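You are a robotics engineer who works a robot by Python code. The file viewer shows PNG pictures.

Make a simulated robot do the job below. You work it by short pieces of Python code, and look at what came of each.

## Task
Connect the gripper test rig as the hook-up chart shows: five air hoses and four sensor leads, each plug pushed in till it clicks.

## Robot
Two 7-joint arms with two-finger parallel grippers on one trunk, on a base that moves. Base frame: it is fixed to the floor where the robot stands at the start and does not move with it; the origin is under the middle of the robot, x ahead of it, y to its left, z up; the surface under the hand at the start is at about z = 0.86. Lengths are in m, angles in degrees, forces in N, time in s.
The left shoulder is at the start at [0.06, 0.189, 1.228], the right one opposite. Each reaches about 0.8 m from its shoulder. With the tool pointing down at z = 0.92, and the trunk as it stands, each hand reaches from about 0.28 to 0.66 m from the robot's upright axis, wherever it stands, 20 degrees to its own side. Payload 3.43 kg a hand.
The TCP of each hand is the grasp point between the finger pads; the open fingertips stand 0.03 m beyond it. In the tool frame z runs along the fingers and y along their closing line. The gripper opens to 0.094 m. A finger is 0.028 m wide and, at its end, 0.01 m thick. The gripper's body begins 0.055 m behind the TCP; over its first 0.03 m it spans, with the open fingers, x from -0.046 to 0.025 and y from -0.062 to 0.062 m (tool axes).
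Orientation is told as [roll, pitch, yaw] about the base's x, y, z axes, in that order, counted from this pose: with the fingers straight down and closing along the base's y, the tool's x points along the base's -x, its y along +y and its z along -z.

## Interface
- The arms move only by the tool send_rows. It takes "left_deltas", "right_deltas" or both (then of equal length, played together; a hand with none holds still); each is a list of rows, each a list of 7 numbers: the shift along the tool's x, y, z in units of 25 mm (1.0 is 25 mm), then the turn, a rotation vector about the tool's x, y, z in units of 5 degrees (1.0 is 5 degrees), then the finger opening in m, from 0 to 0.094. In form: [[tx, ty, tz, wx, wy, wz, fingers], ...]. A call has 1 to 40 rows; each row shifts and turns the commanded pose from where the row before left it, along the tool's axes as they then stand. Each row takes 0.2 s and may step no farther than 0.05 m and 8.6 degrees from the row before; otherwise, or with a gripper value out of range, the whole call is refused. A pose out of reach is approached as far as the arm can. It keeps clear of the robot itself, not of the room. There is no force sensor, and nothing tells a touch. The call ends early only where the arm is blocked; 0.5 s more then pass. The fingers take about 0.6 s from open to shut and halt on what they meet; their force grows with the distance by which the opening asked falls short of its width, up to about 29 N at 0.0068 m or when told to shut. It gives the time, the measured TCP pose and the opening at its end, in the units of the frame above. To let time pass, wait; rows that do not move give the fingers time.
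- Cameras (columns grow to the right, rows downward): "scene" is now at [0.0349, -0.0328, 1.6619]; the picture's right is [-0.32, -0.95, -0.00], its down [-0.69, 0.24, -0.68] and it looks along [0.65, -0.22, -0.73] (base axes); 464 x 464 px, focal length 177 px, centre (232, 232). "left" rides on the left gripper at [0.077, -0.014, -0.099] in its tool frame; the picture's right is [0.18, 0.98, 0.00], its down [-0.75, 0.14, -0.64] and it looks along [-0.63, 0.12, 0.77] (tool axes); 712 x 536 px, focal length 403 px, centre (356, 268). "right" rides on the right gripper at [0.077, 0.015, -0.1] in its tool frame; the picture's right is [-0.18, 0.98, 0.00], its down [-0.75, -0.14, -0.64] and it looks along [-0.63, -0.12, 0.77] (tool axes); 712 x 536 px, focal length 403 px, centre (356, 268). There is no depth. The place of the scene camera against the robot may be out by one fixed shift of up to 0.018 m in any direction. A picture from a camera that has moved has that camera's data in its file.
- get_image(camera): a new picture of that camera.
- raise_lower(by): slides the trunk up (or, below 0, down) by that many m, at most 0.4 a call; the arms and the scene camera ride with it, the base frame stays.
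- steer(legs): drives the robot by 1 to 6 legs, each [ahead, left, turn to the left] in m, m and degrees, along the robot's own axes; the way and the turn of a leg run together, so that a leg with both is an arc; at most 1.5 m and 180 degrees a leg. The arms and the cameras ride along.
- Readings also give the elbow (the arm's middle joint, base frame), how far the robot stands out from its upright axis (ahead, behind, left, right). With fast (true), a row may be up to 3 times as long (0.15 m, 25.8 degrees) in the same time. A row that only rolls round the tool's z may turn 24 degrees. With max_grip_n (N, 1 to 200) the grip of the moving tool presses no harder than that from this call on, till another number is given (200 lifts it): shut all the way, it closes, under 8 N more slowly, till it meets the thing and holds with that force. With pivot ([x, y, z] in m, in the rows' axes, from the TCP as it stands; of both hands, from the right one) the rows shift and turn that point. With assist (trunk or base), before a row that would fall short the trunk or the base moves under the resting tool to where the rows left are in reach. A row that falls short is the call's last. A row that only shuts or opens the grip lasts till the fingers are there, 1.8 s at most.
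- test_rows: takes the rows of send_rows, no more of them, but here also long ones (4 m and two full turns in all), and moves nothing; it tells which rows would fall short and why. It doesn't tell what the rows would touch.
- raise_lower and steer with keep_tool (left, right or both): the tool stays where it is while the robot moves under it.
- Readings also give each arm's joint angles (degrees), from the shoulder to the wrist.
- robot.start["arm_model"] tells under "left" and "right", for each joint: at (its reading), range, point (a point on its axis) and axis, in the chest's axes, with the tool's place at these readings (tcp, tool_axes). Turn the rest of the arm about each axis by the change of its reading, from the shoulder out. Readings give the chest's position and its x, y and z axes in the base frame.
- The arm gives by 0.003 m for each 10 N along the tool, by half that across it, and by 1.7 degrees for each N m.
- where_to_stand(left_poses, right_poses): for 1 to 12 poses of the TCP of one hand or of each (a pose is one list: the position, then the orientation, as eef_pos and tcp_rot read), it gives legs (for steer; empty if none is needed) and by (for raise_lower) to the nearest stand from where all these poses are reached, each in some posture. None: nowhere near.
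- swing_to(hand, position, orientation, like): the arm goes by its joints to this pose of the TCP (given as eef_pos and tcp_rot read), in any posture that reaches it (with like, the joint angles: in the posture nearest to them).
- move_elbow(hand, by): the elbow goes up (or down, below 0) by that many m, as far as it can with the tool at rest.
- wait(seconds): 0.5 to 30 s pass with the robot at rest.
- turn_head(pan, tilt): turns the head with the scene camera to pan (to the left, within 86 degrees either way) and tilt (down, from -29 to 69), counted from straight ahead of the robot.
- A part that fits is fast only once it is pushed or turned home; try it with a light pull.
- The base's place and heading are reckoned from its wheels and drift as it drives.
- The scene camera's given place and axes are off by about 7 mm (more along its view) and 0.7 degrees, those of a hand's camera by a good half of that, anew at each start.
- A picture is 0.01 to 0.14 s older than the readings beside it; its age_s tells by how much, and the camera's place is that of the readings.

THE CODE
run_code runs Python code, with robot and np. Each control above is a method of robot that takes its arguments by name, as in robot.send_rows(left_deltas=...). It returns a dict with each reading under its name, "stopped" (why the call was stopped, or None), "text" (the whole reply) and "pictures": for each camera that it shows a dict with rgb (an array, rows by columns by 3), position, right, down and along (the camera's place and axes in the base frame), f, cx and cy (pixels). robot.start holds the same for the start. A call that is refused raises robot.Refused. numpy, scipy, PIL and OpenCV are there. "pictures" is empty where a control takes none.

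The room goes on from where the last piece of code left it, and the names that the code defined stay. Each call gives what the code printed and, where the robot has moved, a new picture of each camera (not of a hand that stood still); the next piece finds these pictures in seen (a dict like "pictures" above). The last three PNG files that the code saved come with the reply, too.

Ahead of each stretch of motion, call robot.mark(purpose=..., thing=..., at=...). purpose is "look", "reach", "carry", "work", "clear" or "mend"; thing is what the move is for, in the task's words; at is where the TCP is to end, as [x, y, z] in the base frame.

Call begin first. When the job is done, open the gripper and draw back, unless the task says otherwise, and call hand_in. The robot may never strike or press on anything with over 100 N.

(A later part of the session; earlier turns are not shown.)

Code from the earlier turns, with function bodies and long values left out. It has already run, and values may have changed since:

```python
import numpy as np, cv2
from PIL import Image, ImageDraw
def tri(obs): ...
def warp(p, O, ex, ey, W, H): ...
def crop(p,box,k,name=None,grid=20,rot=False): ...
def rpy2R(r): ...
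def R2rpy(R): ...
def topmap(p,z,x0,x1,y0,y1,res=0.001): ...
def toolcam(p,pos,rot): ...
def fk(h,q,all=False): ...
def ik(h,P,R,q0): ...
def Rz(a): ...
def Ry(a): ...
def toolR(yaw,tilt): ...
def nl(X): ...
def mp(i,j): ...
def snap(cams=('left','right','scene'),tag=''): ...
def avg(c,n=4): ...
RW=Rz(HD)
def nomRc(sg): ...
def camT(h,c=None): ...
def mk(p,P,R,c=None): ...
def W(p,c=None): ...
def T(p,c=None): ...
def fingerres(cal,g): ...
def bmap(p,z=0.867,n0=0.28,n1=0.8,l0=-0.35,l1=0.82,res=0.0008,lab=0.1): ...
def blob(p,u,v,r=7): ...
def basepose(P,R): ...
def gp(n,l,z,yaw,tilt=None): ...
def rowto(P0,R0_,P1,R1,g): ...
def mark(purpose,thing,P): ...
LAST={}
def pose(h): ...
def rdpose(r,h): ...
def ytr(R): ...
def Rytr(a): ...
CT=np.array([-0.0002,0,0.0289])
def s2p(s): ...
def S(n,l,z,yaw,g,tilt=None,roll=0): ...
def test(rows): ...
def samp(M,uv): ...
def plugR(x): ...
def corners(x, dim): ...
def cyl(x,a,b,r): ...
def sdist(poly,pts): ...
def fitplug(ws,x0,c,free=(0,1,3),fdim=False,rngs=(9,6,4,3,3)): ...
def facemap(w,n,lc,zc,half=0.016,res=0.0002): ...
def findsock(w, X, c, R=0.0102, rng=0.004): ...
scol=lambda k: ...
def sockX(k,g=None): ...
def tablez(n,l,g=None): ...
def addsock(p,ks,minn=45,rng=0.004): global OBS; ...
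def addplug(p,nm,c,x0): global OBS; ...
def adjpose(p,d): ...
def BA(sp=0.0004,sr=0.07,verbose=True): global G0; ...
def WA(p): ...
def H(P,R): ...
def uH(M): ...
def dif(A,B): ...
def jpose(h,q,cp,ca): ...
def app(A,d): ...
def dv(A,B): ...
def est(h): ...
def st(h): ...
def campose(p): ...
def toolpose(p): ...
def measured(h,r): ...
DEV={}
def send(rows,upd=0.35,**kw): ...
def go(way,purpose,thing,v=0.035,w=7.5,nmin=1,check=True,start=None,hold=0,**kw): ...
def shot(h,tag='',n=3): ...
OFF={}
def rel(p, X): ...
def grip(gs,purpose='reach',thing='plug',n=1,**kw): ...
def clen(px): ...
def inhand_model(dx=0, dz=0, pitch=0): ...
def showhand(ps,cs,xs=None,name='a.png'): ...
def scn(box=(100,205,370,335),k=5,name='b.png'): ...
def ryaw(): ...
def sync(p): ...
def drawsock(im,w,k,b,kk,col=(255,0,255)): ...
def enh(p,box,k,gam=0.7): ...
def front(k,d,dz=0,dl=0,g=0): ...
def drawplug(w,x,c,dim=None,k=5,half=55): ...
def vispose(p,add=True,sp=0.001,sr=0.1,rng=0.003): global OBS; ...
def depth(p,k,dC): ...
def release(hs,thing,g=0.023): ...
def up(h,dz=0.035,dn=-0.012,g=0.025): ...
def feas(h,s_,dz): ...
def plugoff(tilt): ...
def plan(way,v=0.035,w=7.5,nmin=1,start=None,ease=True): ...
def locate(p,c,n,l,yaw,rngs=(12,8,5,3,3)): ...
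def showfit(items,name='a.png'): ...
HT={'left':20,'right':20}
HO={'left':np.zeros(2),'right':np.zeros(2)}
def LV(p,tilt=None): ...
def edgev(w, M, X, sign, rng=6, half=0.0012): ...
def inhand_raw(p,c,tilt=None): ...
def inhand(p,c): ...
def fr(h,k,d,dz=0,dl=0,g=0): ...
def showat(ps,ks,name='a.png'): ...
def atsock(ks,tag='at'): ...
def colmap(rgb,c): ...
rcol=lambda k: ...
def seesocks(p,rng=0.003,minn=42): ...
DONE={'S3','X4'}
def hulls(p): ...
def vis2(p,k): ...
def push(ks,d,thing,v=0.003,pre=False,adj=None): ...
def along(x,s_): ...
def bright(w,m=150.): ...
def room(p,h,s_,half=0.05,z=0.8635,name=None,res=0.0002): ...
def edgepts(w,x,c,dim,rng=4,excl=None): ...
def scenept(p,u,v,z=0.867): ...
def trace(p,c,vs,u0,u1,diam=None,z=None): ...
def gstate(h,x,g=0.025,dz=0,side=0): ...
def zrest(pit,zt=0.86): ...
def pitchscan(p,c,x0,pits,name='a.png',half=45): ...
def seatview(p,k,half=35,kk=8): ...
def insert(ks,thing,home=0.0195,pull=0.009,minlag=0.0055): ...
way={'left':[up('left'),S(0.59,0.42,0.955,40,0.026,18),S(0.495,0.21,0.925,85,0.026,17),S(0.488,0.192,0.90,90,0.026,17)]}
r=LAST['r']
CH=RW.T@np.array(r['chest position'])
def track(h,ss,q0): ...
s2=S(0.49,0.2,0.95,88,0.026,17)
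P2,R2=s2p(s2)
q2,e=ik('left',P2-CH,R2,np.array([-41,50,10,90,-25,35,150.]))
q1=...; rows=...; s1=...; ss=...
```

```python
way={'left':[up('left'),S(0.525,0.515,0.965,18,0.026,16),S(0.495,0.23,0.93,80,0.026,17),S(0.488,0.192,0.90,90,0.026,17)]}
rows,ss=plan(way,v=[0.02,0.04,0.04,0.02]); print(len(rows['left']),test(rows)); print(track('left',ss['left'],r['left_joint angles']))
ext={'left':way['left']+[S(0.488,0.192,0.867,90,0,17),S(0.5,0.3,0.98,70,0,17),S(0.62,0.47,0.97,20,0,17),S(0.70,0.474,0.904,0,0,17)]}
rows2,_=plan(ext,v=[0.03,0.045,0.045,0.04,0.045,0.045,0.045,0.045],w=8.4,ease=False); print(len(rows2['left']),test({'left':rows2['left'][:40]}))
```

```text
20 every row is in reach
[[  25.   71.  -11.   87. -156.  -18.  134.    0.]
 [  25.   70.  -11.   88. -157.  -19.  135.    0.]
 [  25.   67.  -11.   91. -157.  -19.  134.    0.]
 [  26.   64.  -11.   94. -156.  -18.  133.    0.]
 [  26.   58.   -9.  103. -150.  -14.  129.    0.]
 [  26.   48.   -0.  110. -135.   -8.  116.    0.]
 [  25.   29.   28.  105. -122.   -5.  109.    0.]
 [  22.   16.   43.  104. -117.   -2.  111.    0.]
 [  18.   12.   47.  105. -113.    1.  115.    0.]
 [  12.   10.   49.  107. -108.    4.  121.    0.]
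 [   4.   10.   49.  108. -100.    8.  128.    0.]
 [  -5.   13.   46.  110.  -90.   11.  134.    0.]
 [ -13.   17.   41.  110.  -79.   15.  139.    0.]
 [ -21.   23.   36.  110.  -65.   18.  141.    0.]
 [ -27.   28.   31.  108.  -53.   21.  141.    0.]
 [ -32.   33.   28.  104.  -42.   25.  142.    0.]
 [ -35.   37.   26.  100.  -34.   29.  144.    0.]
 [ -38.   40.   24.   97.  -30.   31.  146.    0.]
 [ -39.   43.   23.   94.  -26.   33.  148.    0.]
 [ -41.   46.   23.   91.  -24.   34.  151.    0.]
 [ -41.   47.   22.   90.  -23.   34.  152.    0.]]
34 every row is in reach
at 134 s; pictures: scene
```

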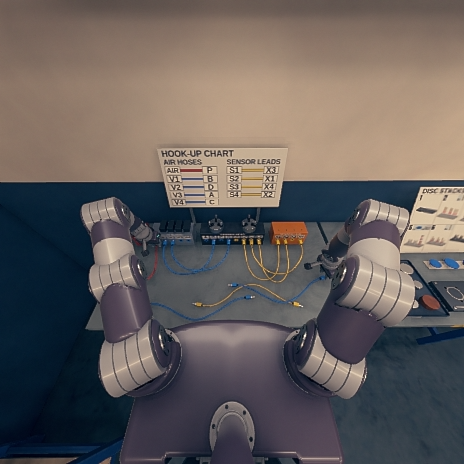

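```python
r=go(way,'reach','blue air hose',v=[0.02,0.04,0.04,0.02],upd=0.5); print(r['left_joint angles'])
a=shot('left','hovB4'); 
m=measured('right',r); OFF['right']=OFF['right']+0.3*(m-OFF['right']); b=shot('right','hovB4',4)
xl=locate(a,'b',0.488,0.19,90); xr=locate(b,'b',0.5215,-0.2325,-74)
Image.fromarray(np.vstack([np.hstack([room(p,h,gstate(h,x,0.023))[:500],drawplug(W(p),x,'b',k=5,half=50)]) for p,h,x in((a,'left',xl),(b,'right',xr))])).save('a.png'); sc=scn()
```

```text
left 20 rows t=138.7 at [0.4881 0.1922 0.9001] [89.9 17.  -0. ] dev [0.1 0.5 0.3] [-0.  -0.  -0.2] open 0.0248
[-40.9, 31.5, 52.2, 68.6, -19.8, 40.7, 147.5]
left plug [ 0.4847  0.1914  0.8669 88.2739] err 0.34 [127]
right plug [  0.5208  -0.2317   0.8669 -74.0937] err 0.52 [137]
at 139 s; pictures: scene, left, a.png, b.png
```

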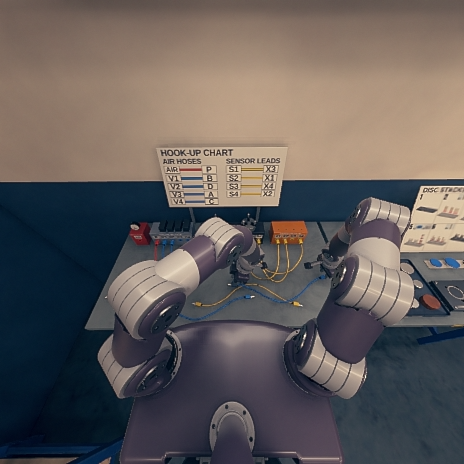

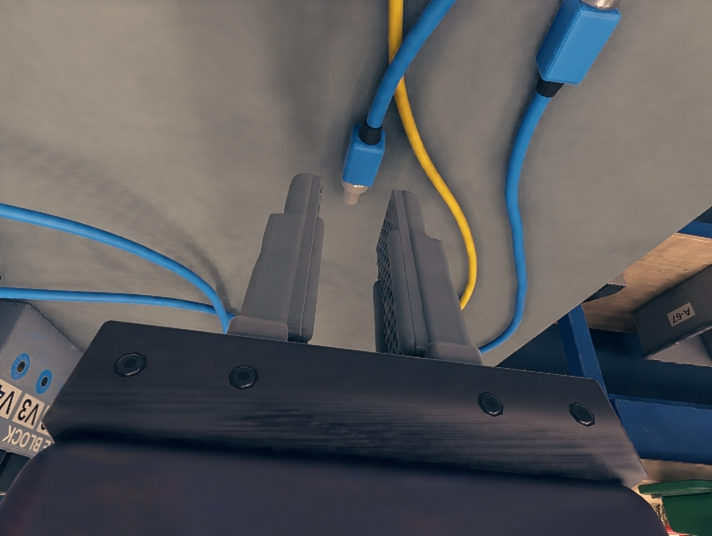

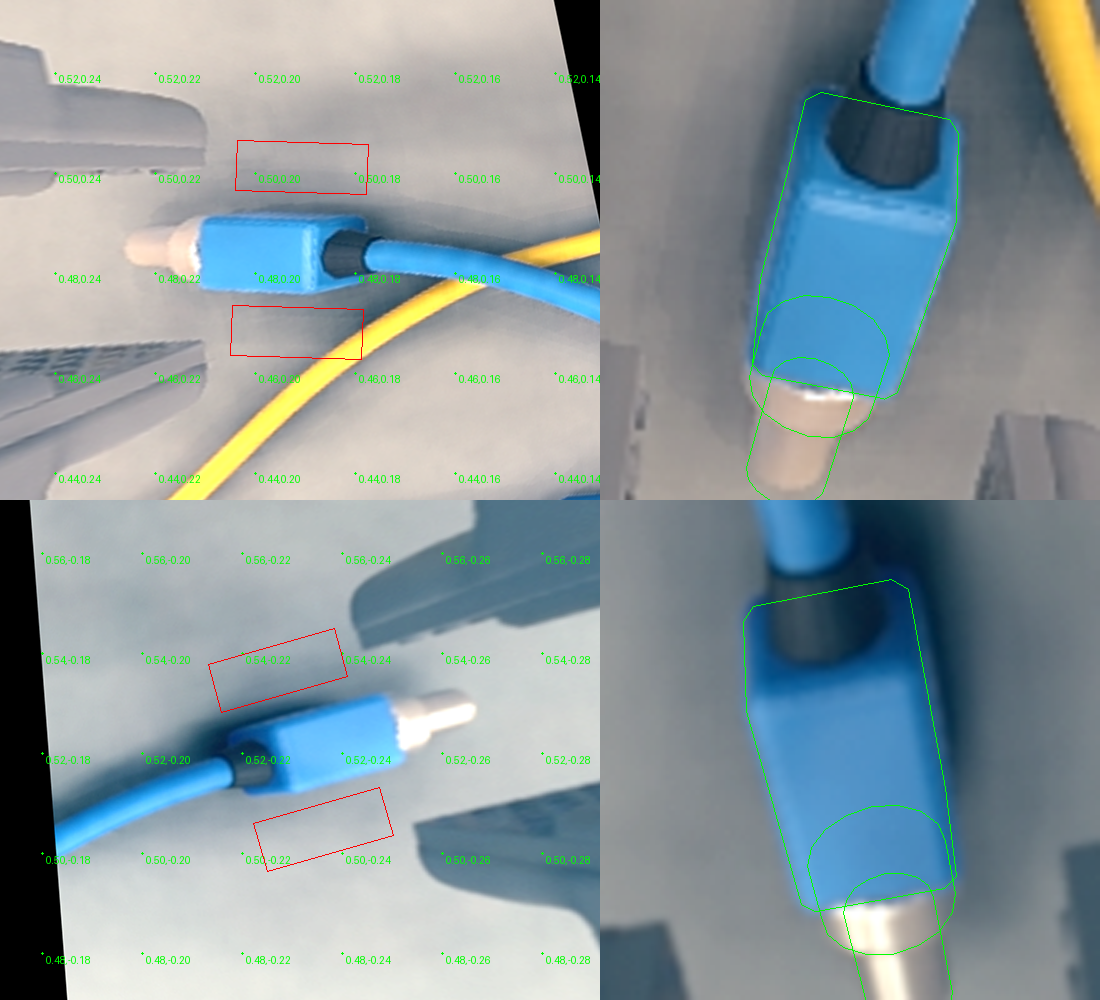

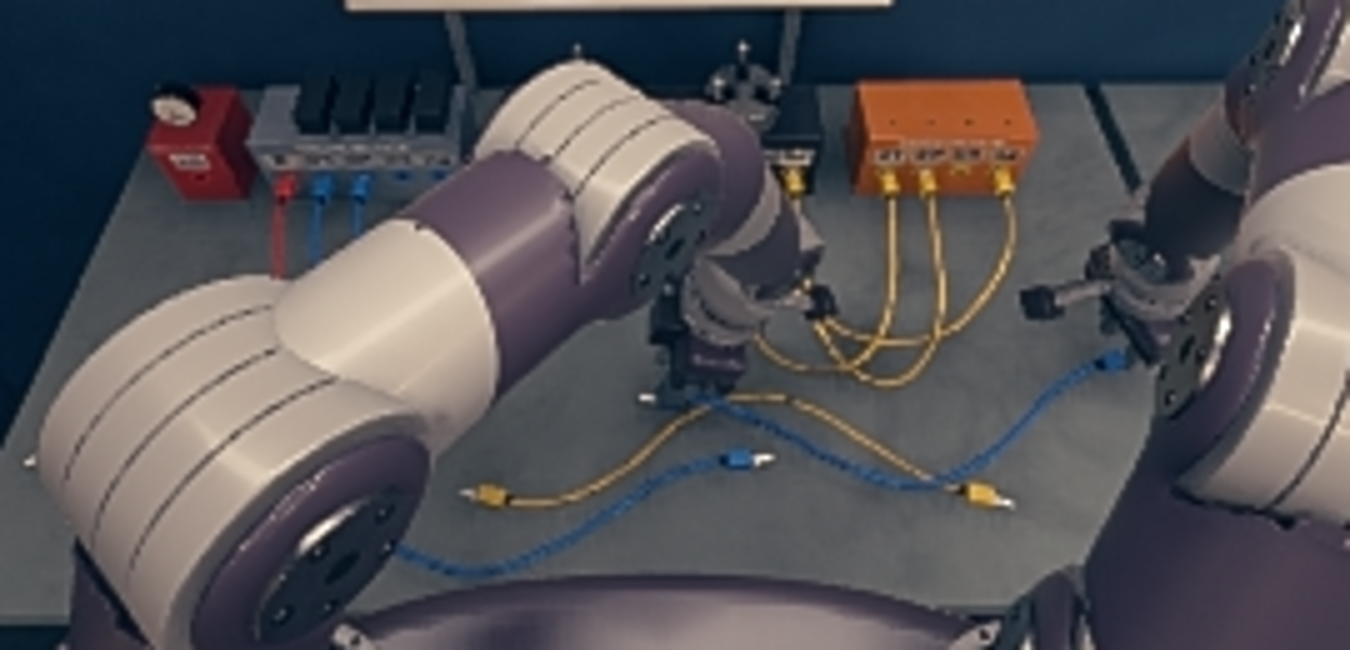

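```python
print('R_l tip',scenept(sc,100+28/5,205+462/5))
way={'left':[gstate('left',along(xl,0.019),0.023,dz=0.012,side=-0.002),gstate('left',along(xl,0.016),0.023,dz=0.0008,side=-0.002),gstate('left',xl,0.023,side=-0.002)],
     'right':[gstate('right',xr,0.024,dz=0.02),gstate('right',xr,0.024,dz=0.01),gstate('right',xr,0.024)]}
r=go(way,'reach','blue air hose plugs',v=[0.016,0.008,0.007],upd=0.15)
a=shot('left','lowB4');b=shot('right','lowB4',4)
def lowcheck(ps,cs):
    ok=True
    for p,c in zip(ps,cs):
        h=p['cam']; ft=inhand_raw(p,c)[0]; o=plugoff(HT[h])[1]*1000; print(h,'ft %.2f expected %.2f'%(ft,o-0.3)); ok&=abs(ft+0.3-o)<1.8 and DEV[h][2]<0.002
    return ok
if lowcheck([a,b],'bb'):
    r=grip({'left':0,'right':0},thing='blue air hose plugs')
    a=shot('left','gripB4');b=shot('right','gripB4'); inhand(a,'b');inhand(b,'b')
showhand([a,b],'bb',[HO['left'],HO['right']])
```

```text
R_l tip [0.4267 0.7595]
left 7 rows t=140.8 at [0.4866 0.1912 0.8664] [88.3 17.   0. ] dev [-0.6  0.6  0.9] [-0.   0.1  0.2] open 0.0229
right 7 rows t=140.8 at [ 0.5207 -0.2315  0.8661] [-74.2  17.    0. ] dev [-0.4 -0.3 -0.4] [ 0.2 -0.1 -0.4] open 0.0238
left ft -0.25 expected 0.38
right ft 0.85 expected 0.38
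grip {'left': (0.0129, array([-0.3,  0.1,  0.6])), 'right': (0.0128, array([ 0.3,  0.4, -1. ]))} 141.9
left in hand: ft -0.38 bt 1.14 offset f,up [-0.11 -0.02]
right in hand: ft 1.00 bt 3.75 offset f,up [0.43 1.09]
at 142 s; pictures: scene, right, left, a.png
```

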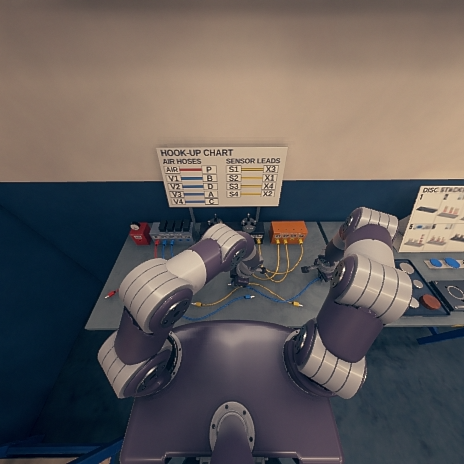

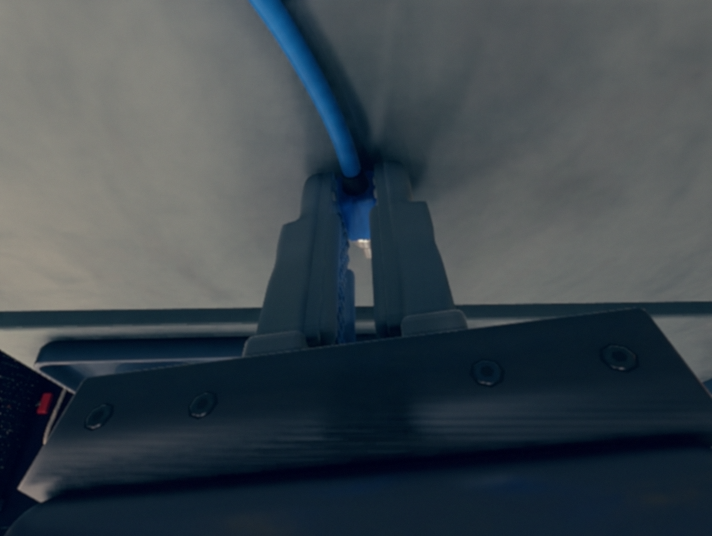

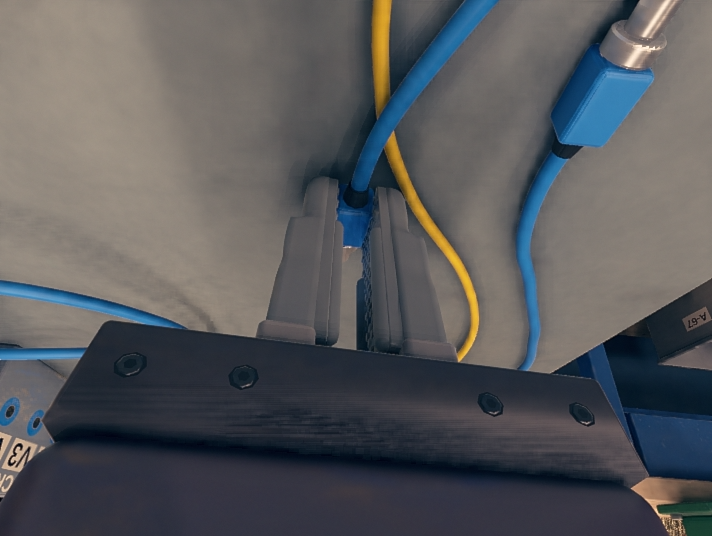

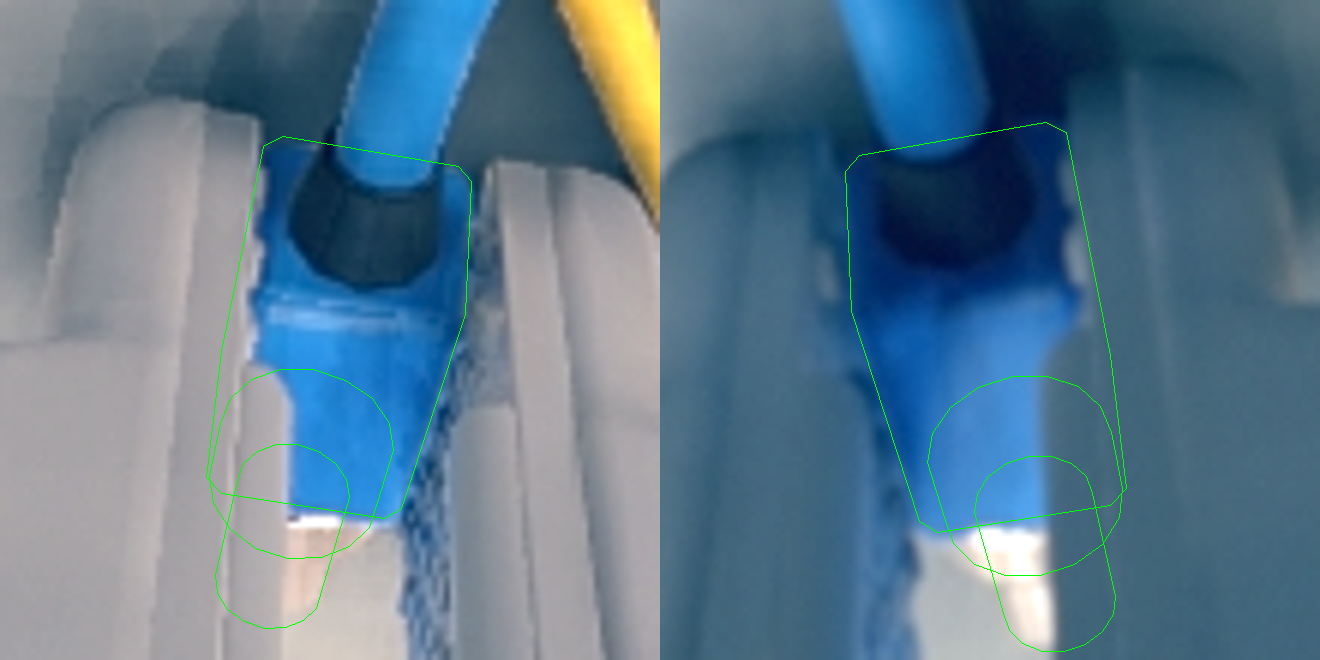

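```python
HT['left']=20.5; inhand(a,'b')
KS={'left':'V4','right':'C'}
way={'left':[S(0.487,0.196,0.90,86,0,17),S(0.50,0.27,0.995,70,0,18),S(0.60,0.43,0.995,22,0,20),fr('left','V4',0.024,0.028),fr('left','V4',0.007)],
     'right':[S(0.52,-0.234,0.90,-74,0,17),S(0.52,-0.16,0.995,-62,0,17),S(0.60,0.17,0.995,-20,0,17),fr('right','C',0.024,0.028),fr('right','C',0.007)]}
r=go(way,'carry','blue air hose to V4 and C',v=[0.018,0.035,0.042,0.03,0.014]); print(r['left_joint angles'],r['right_joint angles'])
ps=atsock(KS); sc=scn()
```

```text
left in hand: ft -0.02 bt 0.18 offset f,up [0.09 0.04]
left 22 rows t=147.4 at [0.6804 0.4345 0.9045] [ 0.7 20.6 -0.1] dev [-1.1  2.5 -0.2] [-0.1 -0.3  0.3] open 0.0129
right 22 rows t=147.4 at [0.6817 0.2587 0.9037] [ 0.6 16.9 -0.1] dev [-1.2  0.8  0.7] [-0.3  0.3 -0. ] open 0.0128
[6.4, 55.0, 9.0, 95.9, -72.3, -2.1, 67.3] [-30.0, 65.9, 3.0, 74.7, -21.8, 23.2, 48.4]
left in hand: ft -0.00 bt -0.00 offset f,up [0.12 0.13]
left vis ['A'] dC mm [ 0.48  1.3  -0.14] drot [ 0.01 -0.    0.02] res 0.09
right in hand: ft 1.42 bt 1.52 offset f,up [0.53 1.3 ]
right vis ['A', 'S1'] dC mm [-0.78 -0.5   0.18] drot [-0.08  0.    0.04] res 0.31
at 147 s; pictures: scene, right, left, a.png, b.png
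```

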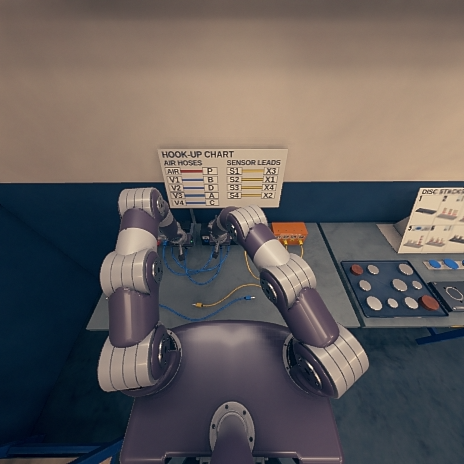

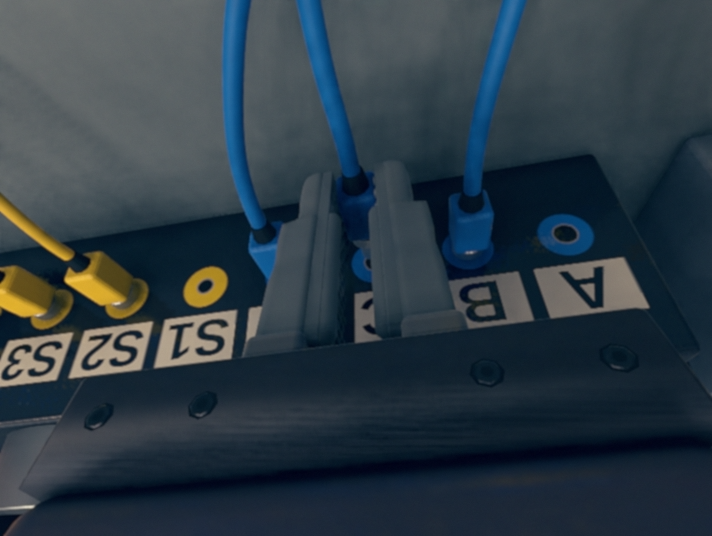

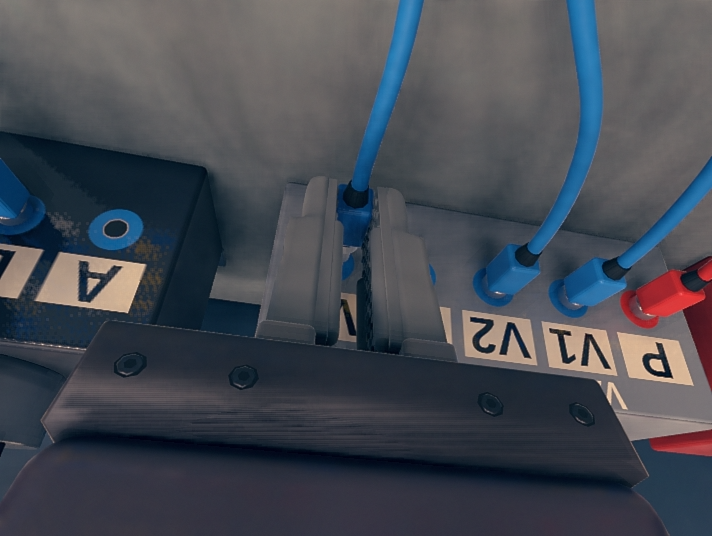

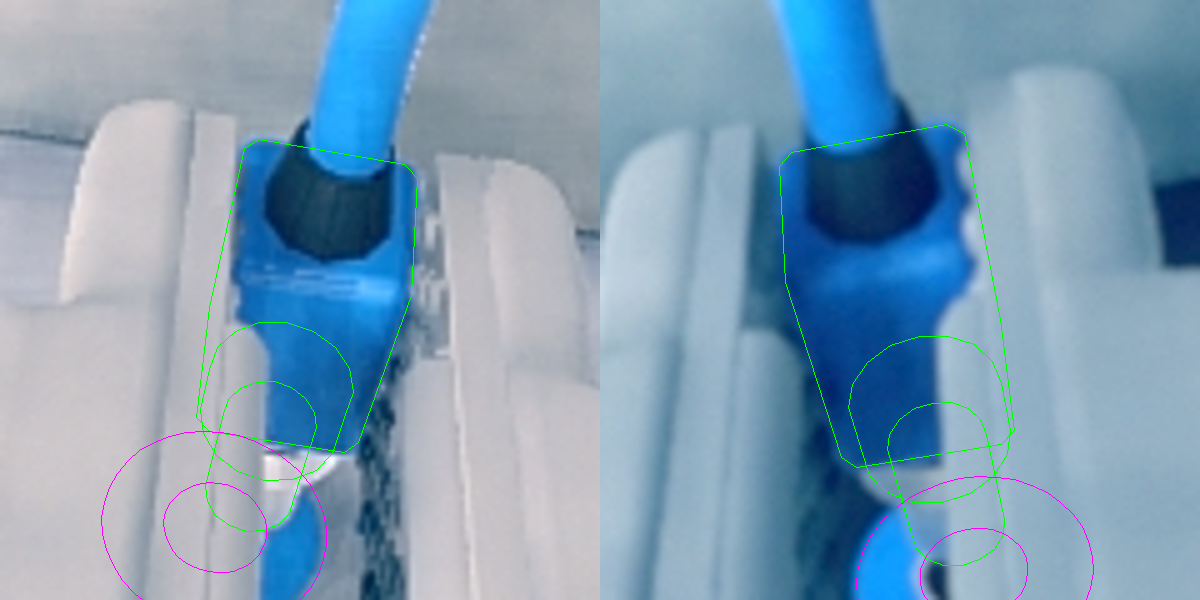

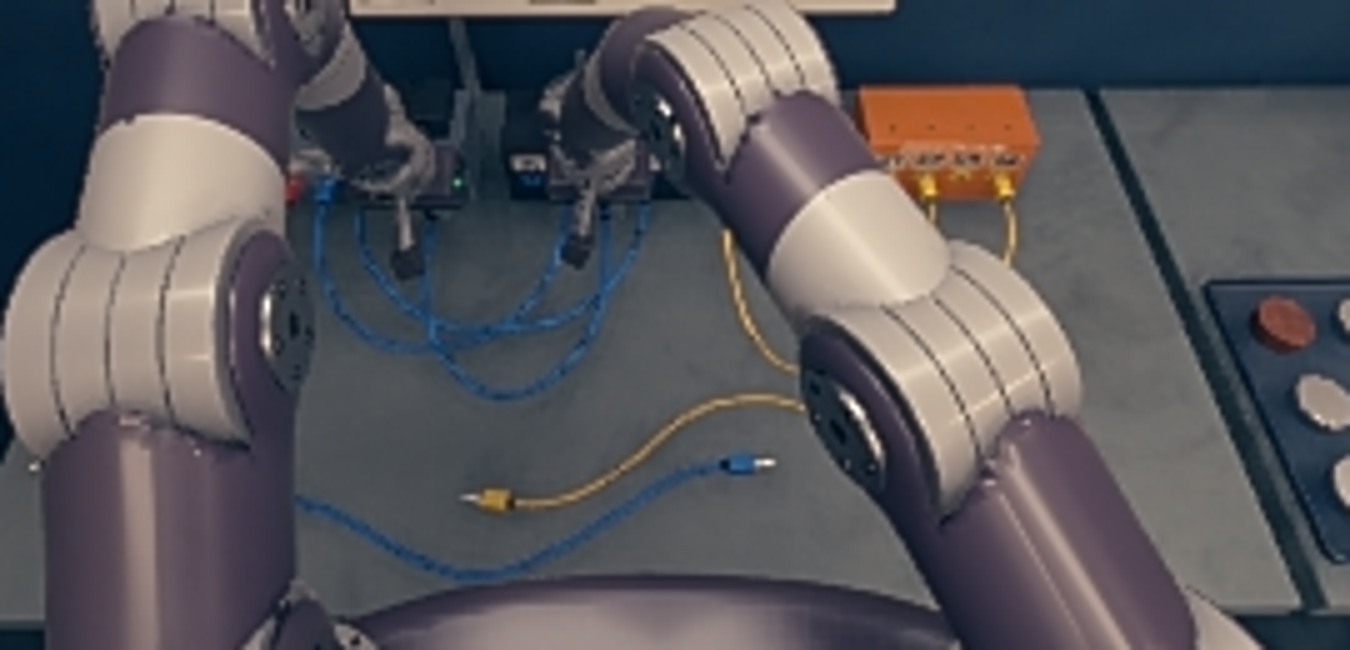

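```python
import inspect
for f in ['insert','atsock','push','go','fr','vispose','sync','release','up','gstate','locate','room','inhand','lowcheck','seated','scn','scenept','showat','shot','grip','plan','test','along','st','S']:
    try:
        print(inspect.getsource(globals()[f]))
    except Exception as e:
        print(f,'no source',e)
print(KS,HT,HO,DEV,DONE)
print(st('left'),st('right'))
```

```text
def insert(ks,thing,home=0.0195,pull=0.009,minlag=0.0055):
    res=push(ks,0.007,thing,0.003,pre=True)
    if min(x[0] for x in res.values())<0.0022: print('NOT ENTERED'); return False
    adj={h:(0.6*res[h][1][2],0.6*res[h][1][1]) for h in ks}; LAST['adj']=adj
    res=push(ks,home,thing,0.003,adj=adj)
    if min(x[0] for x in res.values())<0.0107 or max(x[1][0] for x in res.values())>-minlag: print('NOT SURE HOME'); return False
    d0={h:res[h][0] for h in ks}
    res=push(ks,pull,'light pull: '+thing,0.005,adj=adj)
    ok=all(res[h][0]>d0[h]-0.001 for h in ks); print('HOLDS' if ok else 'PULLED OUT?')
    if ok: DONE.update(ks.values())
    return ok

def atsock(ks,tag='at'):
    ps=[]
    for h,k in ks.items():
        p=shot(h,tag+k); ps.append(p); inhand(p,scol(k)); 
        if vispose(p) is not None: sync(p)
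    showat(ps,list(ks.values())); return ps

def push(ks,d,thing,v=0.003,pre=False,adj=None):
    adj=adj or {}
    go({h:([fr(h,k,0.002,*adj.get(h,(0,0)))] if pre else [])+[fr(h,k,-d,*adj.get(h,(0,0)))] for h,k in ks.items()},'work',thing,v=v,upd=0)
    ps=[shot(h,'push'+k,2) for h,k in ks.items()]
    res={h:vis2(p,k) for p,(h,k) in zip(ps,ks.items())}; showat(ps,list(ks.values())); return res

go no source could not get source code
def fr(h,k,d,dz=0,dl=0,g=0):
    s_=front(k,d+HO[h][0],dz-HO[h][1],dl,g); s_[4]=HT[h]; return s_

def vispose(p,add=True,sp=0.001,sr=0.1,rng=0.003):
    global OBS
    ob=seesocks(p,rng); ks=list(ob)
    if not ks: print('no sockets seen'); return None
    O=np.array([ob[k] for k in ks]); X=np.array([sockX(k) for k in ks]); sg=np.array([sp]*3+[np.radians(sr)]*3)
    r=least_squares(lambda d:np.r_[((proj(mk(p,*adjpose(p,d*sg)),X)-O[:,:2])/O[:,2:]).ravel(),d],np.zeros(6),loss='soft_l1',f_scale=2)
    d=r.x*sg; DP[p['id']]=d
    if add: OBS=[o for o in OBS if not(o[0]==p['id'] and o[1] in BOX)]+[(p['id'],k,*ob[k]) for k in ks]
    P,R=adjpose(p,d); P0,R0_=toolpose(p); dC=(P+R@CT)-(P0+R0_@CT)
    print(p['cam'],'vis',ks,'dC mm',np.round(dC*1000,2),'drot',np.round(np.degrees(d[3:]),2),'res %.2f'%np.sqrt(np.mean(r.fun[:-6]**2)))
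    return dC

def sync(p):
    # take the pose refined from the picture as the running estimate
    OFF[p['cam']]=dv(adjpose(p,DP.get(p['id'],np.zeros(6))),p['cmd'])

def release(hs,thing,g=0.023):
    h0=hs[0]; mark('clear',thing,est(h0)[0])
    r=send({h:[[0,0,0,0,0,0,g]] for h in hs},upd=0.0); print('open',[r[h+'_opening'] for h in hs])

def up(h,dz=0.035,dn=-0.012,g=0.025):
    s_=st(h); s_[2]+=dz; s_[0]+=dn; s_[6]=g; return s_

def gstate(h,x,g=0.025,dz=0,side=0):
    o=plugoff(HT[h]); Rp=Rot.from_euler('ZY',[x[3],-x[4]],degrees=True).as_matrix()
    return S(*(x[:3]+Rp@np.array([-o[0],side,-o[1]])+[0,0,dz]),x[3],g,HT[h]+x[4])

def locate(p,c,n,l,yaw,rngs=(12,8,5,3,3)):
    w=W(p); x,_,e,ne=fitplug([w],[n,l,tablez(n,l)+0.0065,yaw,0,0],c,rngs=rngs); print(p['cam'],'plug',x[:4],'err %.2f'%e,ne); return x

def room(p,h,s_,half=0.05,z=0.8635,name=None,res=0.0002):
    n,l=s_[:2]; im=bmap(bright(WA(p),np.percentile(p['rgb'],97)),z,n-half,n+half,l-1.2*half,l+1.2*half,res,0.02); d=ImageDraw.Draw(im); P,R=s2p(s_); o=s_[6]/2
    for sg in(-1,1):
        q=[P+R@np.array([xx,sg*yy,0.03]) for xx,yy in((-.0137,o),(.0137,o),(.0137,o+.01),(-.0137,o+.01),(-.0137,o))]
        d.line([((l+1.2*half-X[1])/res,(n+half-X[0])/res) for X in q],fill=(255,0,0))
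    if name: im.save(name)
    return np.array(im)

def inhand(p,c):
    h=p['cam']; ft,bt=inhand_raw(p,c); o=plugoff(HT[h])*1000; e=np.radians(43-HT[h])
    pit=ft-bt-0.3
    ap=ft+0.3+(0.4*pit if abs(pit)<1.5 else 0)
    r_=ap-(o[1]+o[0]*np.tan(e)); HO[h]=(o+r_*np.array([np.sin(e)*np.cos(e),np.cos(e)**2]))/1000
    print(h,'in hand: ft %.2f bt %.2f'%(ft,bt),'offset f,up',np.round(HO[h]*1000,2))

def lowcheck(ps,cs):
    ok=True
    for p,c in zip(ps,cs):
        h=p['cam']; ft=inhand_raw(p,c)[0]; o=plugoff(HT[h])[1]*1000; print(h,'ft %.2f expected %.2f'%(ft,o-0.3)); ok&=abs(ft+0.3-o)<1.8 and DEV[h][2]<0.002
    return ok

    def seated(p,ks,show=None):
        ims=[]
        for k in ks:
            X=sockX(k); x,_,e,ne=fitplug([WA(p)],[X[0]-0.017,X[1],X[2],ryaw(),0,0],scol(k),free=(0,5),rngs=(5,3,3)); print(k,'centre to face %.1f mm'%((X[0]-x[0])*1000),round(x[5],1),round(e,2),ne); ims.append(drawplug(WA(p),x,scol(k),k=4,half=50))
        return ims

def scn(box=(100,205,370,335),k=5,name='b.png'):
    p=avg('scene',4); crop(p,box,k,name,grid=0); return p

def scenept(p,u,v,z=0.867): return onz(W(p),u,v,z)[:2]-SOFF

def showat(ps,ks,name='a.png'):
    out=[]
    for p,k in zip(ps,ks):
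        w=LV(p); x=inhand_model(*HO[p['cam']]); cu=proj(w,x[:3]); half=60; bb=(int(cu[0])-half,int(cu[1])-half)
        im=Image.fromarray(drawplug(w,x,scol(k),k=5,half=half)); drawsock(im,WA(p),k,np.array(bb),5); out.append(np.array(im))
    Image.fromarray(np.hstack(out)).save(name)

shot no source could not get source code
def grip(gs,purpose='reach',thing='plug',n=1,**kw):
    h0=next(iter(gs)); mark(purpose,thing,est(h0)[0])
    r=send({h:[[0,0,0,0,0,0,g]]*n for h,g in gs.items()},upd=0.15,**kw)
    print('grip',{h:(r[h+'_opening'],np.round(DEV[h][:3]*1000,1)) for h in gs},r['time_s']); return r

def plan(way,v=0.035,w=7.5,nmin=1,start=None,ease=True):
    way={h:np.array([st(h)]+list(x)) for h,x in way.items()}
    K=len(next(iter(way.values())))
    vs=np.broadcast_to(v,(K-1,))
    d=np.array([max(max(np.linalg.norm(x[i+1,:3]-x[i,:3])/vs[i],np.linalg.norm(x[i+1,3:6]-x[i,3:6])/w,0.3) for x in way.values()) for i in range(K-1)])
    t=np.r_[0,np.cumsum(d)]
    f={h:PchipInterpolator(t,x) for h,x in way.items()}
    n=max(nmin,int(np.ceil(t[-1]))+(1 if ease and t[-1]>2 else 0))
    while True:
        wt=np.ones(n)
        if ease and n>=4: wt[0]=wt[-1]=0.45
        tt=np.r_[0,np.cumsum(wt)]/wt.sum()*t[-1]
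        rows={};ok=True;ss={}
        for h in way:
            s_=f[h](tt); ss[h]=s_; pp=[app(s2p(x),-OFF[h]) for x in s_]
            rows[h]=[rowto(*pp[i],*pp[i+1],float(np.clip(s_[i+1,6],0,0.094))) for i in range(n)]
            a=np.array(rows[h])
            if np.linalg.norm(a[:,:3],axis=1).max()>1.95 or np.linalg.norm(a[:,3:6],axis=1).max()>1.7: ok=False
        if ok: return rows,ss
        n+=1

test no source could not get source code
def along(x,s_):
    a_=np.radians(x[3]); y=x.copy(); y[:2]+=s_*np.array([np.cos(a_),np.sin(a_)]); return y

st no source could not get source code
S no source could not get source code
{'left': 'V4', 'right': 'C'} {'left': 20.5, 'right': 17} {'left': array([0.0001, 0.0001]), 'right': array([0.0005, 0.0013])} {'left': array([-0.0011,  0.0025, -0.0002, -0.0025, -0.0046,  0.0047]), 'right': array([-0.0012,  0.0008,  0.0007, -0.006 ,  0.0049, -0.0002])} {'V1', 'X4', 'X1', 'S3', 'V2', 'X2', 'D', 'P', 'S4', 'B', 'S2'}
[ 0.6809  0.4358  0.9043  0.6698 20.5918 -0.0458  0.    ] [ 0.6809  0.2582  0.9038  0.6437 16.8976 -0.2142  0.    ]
at 147 s; pictures: none, as the robot has not moved
```

```python
ok=insert(KS,'blue air hose plugs into V4 and C'); print(ok)
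```

```text
left 7 rows t=149.2 at [0.6947 0.4338 0.9044] [ 0.5 20.5 -0. ] dev [-2.3  0.7 -1.3] [-0.1 -0.7 -0.2] open 0.0129
right 7 rows t=149.2 at [0.6961 0.2586 0.9032] [ 0.5 17.   0. ] dev [-2.8 -0.1  0.4] [0.2 0.  0. ] open 0.0128
left vis ['A'] dC mm [-0.14 -0.87  0.43] drot [-0.02 -0.   -0.02] res 0.10
   V4 depth 4.8 off l,z [-0.5 -0.7] lag [-2.2 -0.3 -0.7] ft,bt 0.04 -0.02
right vis ['A', 'S1'] dC mm [ 0.91  0.21 -0.27] drot [-0.02 -0.    0.03] res 0.14
   C depth 5.1 off l,z [-0.   0.2] lag [-1.9  0.2  0.2] ft,bt 1.51 1.44
left 6 rows t=152.0 at [0.7072 0.4337 0.904 ] [ 0.5 20.5  0. ] dev [-8.2 -0.   1.2] [-0.1  0.5 -0.3] open 0.0129
right 6 rows t=152.0 at [0.7086 0.2588 0.9033] [ 0.5 17.  -0. ] dev [-8.2 -0.   1.2] [-0.   0.6  0. ] open 0.0128
left vis ['V3', 'A'] dC mm [ 0.06  0.21 -0.4 ] drot [-0.01  0.    0.02] res 0.14
   V4 depth 11.1 off l,z [-0.2  0.2] lag [-8.4  0.1  0.7] ft,bt 0.05 -0.02
right vis ['A', 'S1'] dC mm [ 0.55 -0.03 -0.86] drot [-0.01  0.    0.01] res 0.13
   C depth 11.5 off l,z [-0.   0.4] lag [-8.  -0.   0.3] ft,bt 1.43 1.52
left 4 rows t=153.0 at [0.6967 0.4336 0.904 ] [ 0.5 20.5 -0. ] dev [2.2 0.1 1.2] [ 0.3  0.3 -0.1] open 0.0129
right 4 rows t=153.0 at [0.6981 0.2587 0.9033] [ 0.5 17.   0. ] dev [1.7 0.6 0.6] [ 0.2 -0.4 -0.1] open 0.0128
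left vis ['V3', 'A'] dC mm [ 0.04 -0.09 -0.52] drot [-0.03  0.    0.02] res 0.22
   V4 depth 11.1 off l,z [-0.2  0.2] lag [2.1 0.2 0.6] ft,bt 0.06 0.09
right vis ['A', 'S1'] dC mm [ 0.6  -0.65 -0.78] drot [-0.03  0.    0.  ] res 0.13
   C depth 11.5 off l,z [ 0. -0.] lag [ 2.5  0.1 -0.1] ft,bt 1.47 1.54
HOLDS
True
at 153 s; pictures: scene, right, left, a.png
```

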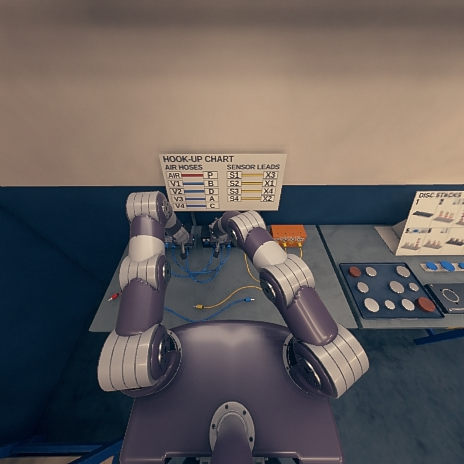

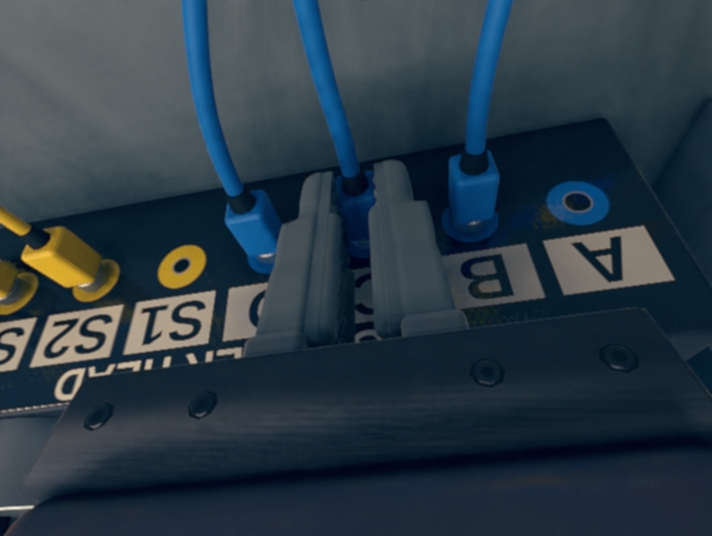

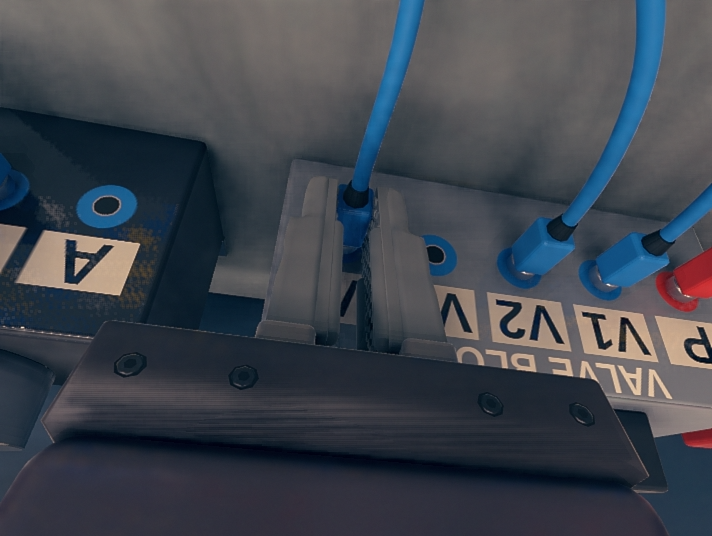

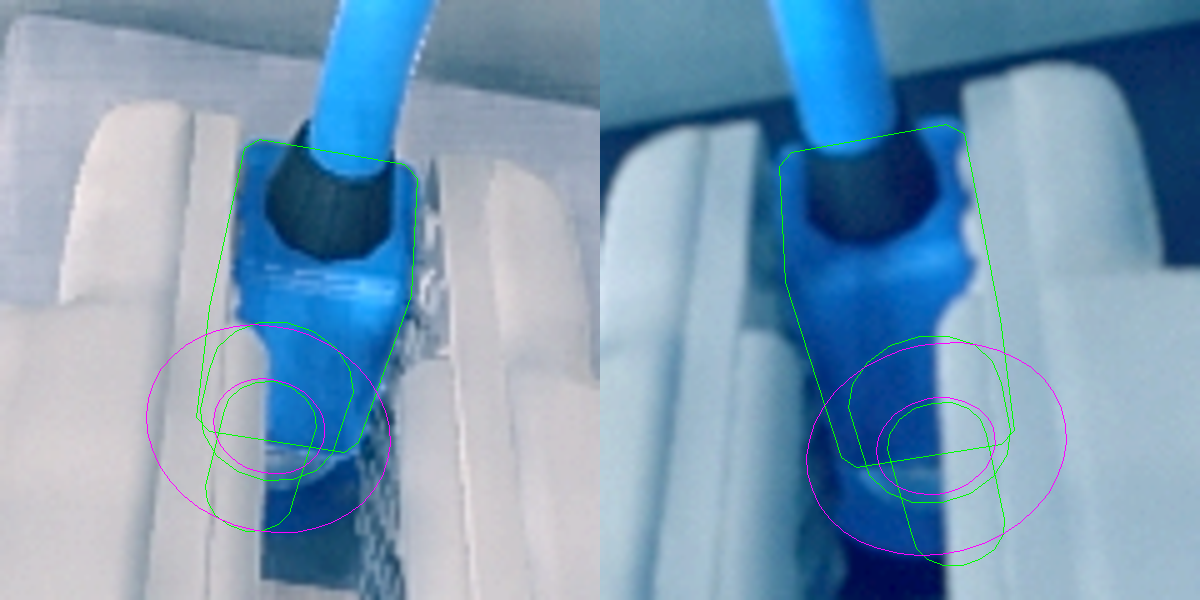

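```python
sc=scn()
print(robot.wait.__doc__ if False else '')
print(st('left'),st('right'))
import json
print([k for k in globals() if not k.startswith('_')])
```

```text
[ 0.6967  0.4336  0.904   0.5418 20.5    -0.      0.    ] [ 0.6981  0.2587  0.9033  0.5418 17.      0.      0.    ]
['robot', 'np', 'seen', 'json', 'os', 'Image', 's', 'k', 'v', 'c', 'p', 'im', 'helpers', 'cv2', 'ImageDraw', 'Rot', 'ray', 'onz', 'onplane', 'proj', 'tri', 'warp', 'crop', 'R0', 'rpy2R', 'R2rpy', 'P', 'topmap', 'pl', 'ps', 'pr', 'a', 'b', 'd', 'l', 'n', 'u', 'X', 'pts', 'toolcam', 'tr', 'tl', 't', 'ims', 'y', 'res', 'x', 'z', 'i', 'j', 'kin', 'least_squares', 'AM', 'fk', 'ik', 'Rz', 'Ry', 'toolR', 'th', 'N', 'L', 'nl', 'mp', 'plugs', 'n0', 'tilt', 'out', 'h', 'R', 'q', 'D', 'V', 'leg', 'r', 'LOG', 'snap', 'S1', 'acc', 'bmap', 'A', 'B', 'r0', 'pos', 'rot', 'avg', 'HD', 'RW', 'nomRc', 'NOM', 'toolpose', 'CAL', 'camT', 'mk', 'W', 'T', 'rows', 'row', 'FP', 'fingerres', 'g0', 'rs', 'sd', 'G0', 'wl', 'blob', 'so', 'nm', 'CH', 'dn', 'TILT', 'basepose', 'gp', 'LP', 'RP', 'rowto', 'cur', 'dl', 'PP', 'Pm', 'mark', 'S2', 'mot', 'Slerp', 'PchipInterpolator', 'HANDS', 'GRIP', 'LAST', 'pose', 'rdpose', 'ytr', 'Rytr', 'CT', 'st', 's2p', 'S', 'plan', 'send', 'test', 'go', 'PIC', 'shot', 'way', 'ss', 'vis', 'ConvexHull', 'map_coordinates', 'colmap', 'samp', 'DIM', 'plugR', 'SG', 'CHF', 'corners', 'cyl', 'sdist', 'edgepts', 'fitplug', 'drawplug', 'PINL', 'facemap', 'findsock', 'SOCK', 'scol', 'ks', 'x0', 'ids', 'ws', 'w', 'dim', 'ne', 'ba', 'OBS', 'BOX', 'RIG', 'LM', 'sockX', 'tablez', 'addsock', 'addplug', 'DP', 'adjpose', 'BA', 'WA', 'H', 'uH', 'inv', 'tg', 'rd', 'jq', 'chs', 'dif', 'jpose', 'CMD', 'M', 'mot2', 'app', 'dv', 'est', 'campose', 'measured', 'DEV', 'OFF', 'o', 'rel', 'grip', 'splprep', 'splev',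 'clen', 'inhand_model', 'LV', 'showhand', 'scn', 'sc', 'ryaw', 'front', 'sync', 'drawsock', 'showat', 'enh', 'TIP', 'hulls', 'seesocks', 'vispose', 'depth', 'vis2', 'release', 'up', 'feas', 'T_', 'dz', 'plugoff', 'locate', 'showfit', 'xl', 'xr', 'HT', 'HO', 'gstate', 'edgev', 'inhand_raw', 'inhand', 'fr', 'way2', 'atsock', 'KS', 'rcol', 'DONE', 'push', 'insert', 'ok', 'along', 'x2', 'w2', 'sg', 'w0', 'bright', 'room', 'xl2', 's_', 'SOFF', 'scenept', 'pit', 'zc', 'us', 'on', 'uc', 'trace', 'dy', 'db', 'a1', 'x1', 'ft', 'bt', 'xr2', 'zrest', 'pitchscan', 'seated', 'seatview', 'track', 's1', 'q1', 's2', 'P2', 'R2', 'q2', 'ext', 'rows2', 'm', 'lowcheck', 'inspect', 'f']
at 153 s; pictures: b.png
```

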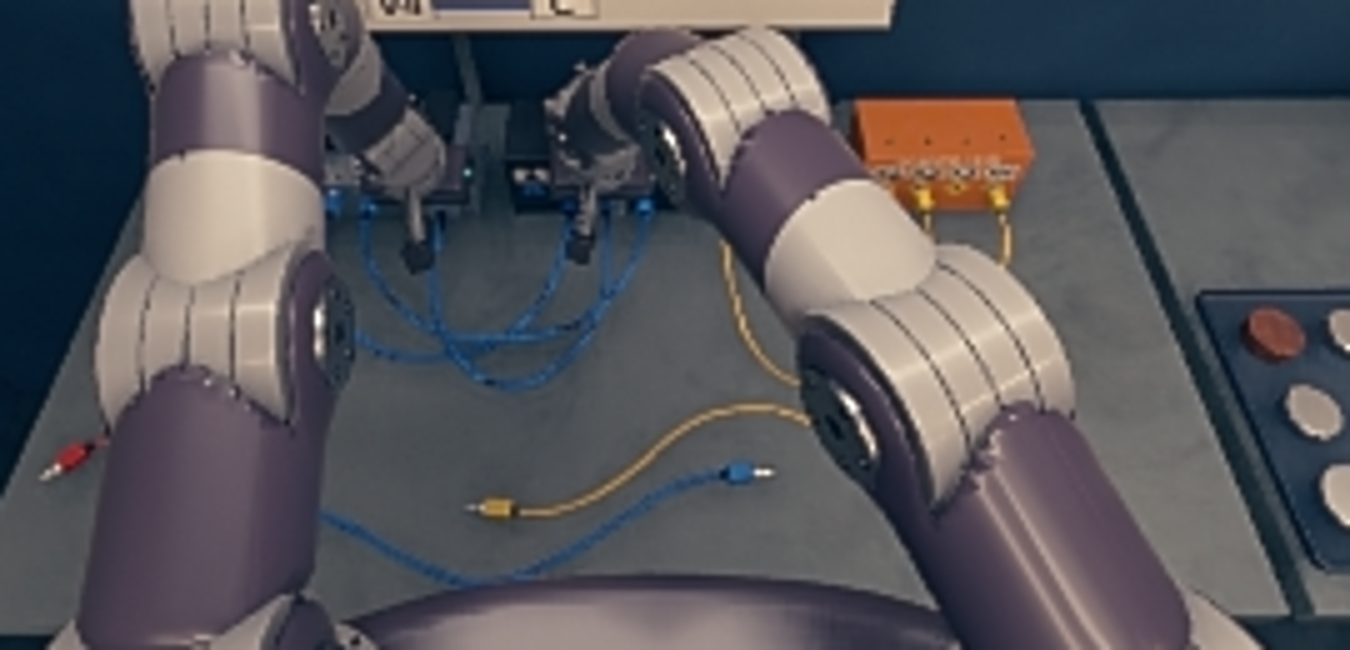

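```python
print(scenept(sc,100+497/5,205+508/5),scenept(sc,100+468/5,205+508/5))
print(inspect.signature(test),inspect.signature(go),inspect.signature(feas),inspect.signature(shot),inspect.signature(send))
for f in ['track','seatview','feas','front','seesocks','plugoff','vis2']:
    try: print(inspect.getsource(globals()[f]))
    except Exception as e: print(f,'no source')
print(LAST.keys())
```

```text
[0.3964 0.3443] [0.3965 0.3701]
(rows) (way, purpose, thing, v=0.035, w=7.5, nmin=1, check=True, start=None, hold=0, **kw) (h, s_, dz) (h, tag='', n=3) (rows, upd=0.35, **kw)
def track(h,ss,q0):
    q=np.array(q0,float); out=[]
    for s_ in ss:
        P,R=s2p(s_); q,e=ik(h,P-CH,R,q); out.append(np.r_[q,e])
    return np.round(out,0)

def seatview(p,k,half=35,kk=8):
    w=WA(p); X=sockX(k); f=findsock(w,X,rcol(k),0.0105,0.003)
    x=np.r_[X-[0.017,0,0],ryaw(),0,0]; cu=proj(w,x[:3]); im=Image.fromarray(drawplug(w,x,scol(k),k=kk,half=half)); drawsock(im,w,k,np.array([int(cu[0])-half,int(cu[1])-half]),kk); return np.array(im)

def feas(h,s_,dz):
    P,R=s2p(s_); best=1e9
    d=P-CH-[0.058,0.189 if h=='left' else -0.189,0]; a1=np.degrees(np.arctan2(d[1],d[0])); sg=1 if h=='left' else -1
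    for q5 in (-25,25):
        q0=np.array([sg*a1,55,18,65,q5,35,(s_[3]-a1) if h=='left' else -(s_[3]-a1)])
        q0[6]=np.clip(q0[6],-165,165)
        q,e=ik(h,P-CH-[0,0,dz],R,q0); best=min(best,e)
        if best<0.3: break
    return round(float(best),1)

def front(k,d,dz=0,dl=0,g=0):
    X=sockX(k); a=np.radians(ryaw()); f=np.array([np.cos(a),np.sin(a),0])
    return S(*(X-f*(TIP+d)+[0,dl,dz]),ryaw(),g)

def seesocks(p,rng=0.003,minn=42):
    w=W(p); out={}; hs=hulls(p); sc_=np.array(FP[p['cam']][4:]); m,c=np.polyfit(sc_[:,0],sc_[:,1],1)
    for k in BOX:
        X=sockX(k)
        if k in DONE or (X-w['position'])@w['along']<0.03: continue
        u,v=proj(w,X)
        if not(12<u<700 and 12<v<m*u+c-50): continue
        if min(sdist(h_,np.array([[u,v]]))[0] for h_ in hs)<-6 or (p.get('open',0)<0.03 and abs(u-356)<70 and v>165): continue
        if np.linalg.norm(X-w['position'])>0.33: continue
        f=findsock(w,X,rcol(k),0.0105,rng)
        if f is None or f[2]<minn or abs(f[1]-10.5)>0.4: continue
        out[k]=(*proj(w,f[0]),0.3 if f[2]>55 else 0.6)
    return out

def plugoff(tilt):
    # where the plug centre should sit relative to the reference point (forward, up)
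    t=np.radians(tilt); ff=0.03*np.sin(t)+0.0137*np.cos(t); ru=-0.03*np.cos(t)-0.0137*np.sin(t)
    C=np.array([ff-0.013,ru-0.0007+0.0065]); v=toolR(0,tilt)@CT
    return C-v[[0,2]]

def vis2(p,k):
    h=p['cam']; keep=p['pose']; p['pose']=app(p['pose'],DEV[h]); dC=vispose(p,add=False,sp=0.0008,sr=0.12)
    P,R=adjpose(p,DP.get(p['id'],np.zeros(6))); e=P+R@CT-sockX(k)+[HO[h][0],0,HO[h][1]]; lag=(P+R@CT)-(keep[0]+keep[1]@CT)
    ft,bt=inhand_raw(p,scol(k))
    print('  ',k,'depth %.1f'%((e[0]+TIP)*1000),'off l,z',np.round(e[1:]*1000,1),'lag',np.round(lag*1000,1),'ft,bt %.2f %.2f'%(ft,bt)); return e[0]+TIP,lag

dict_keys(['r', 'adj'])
at 153 s; pictures: none, as the robot has not moved
```

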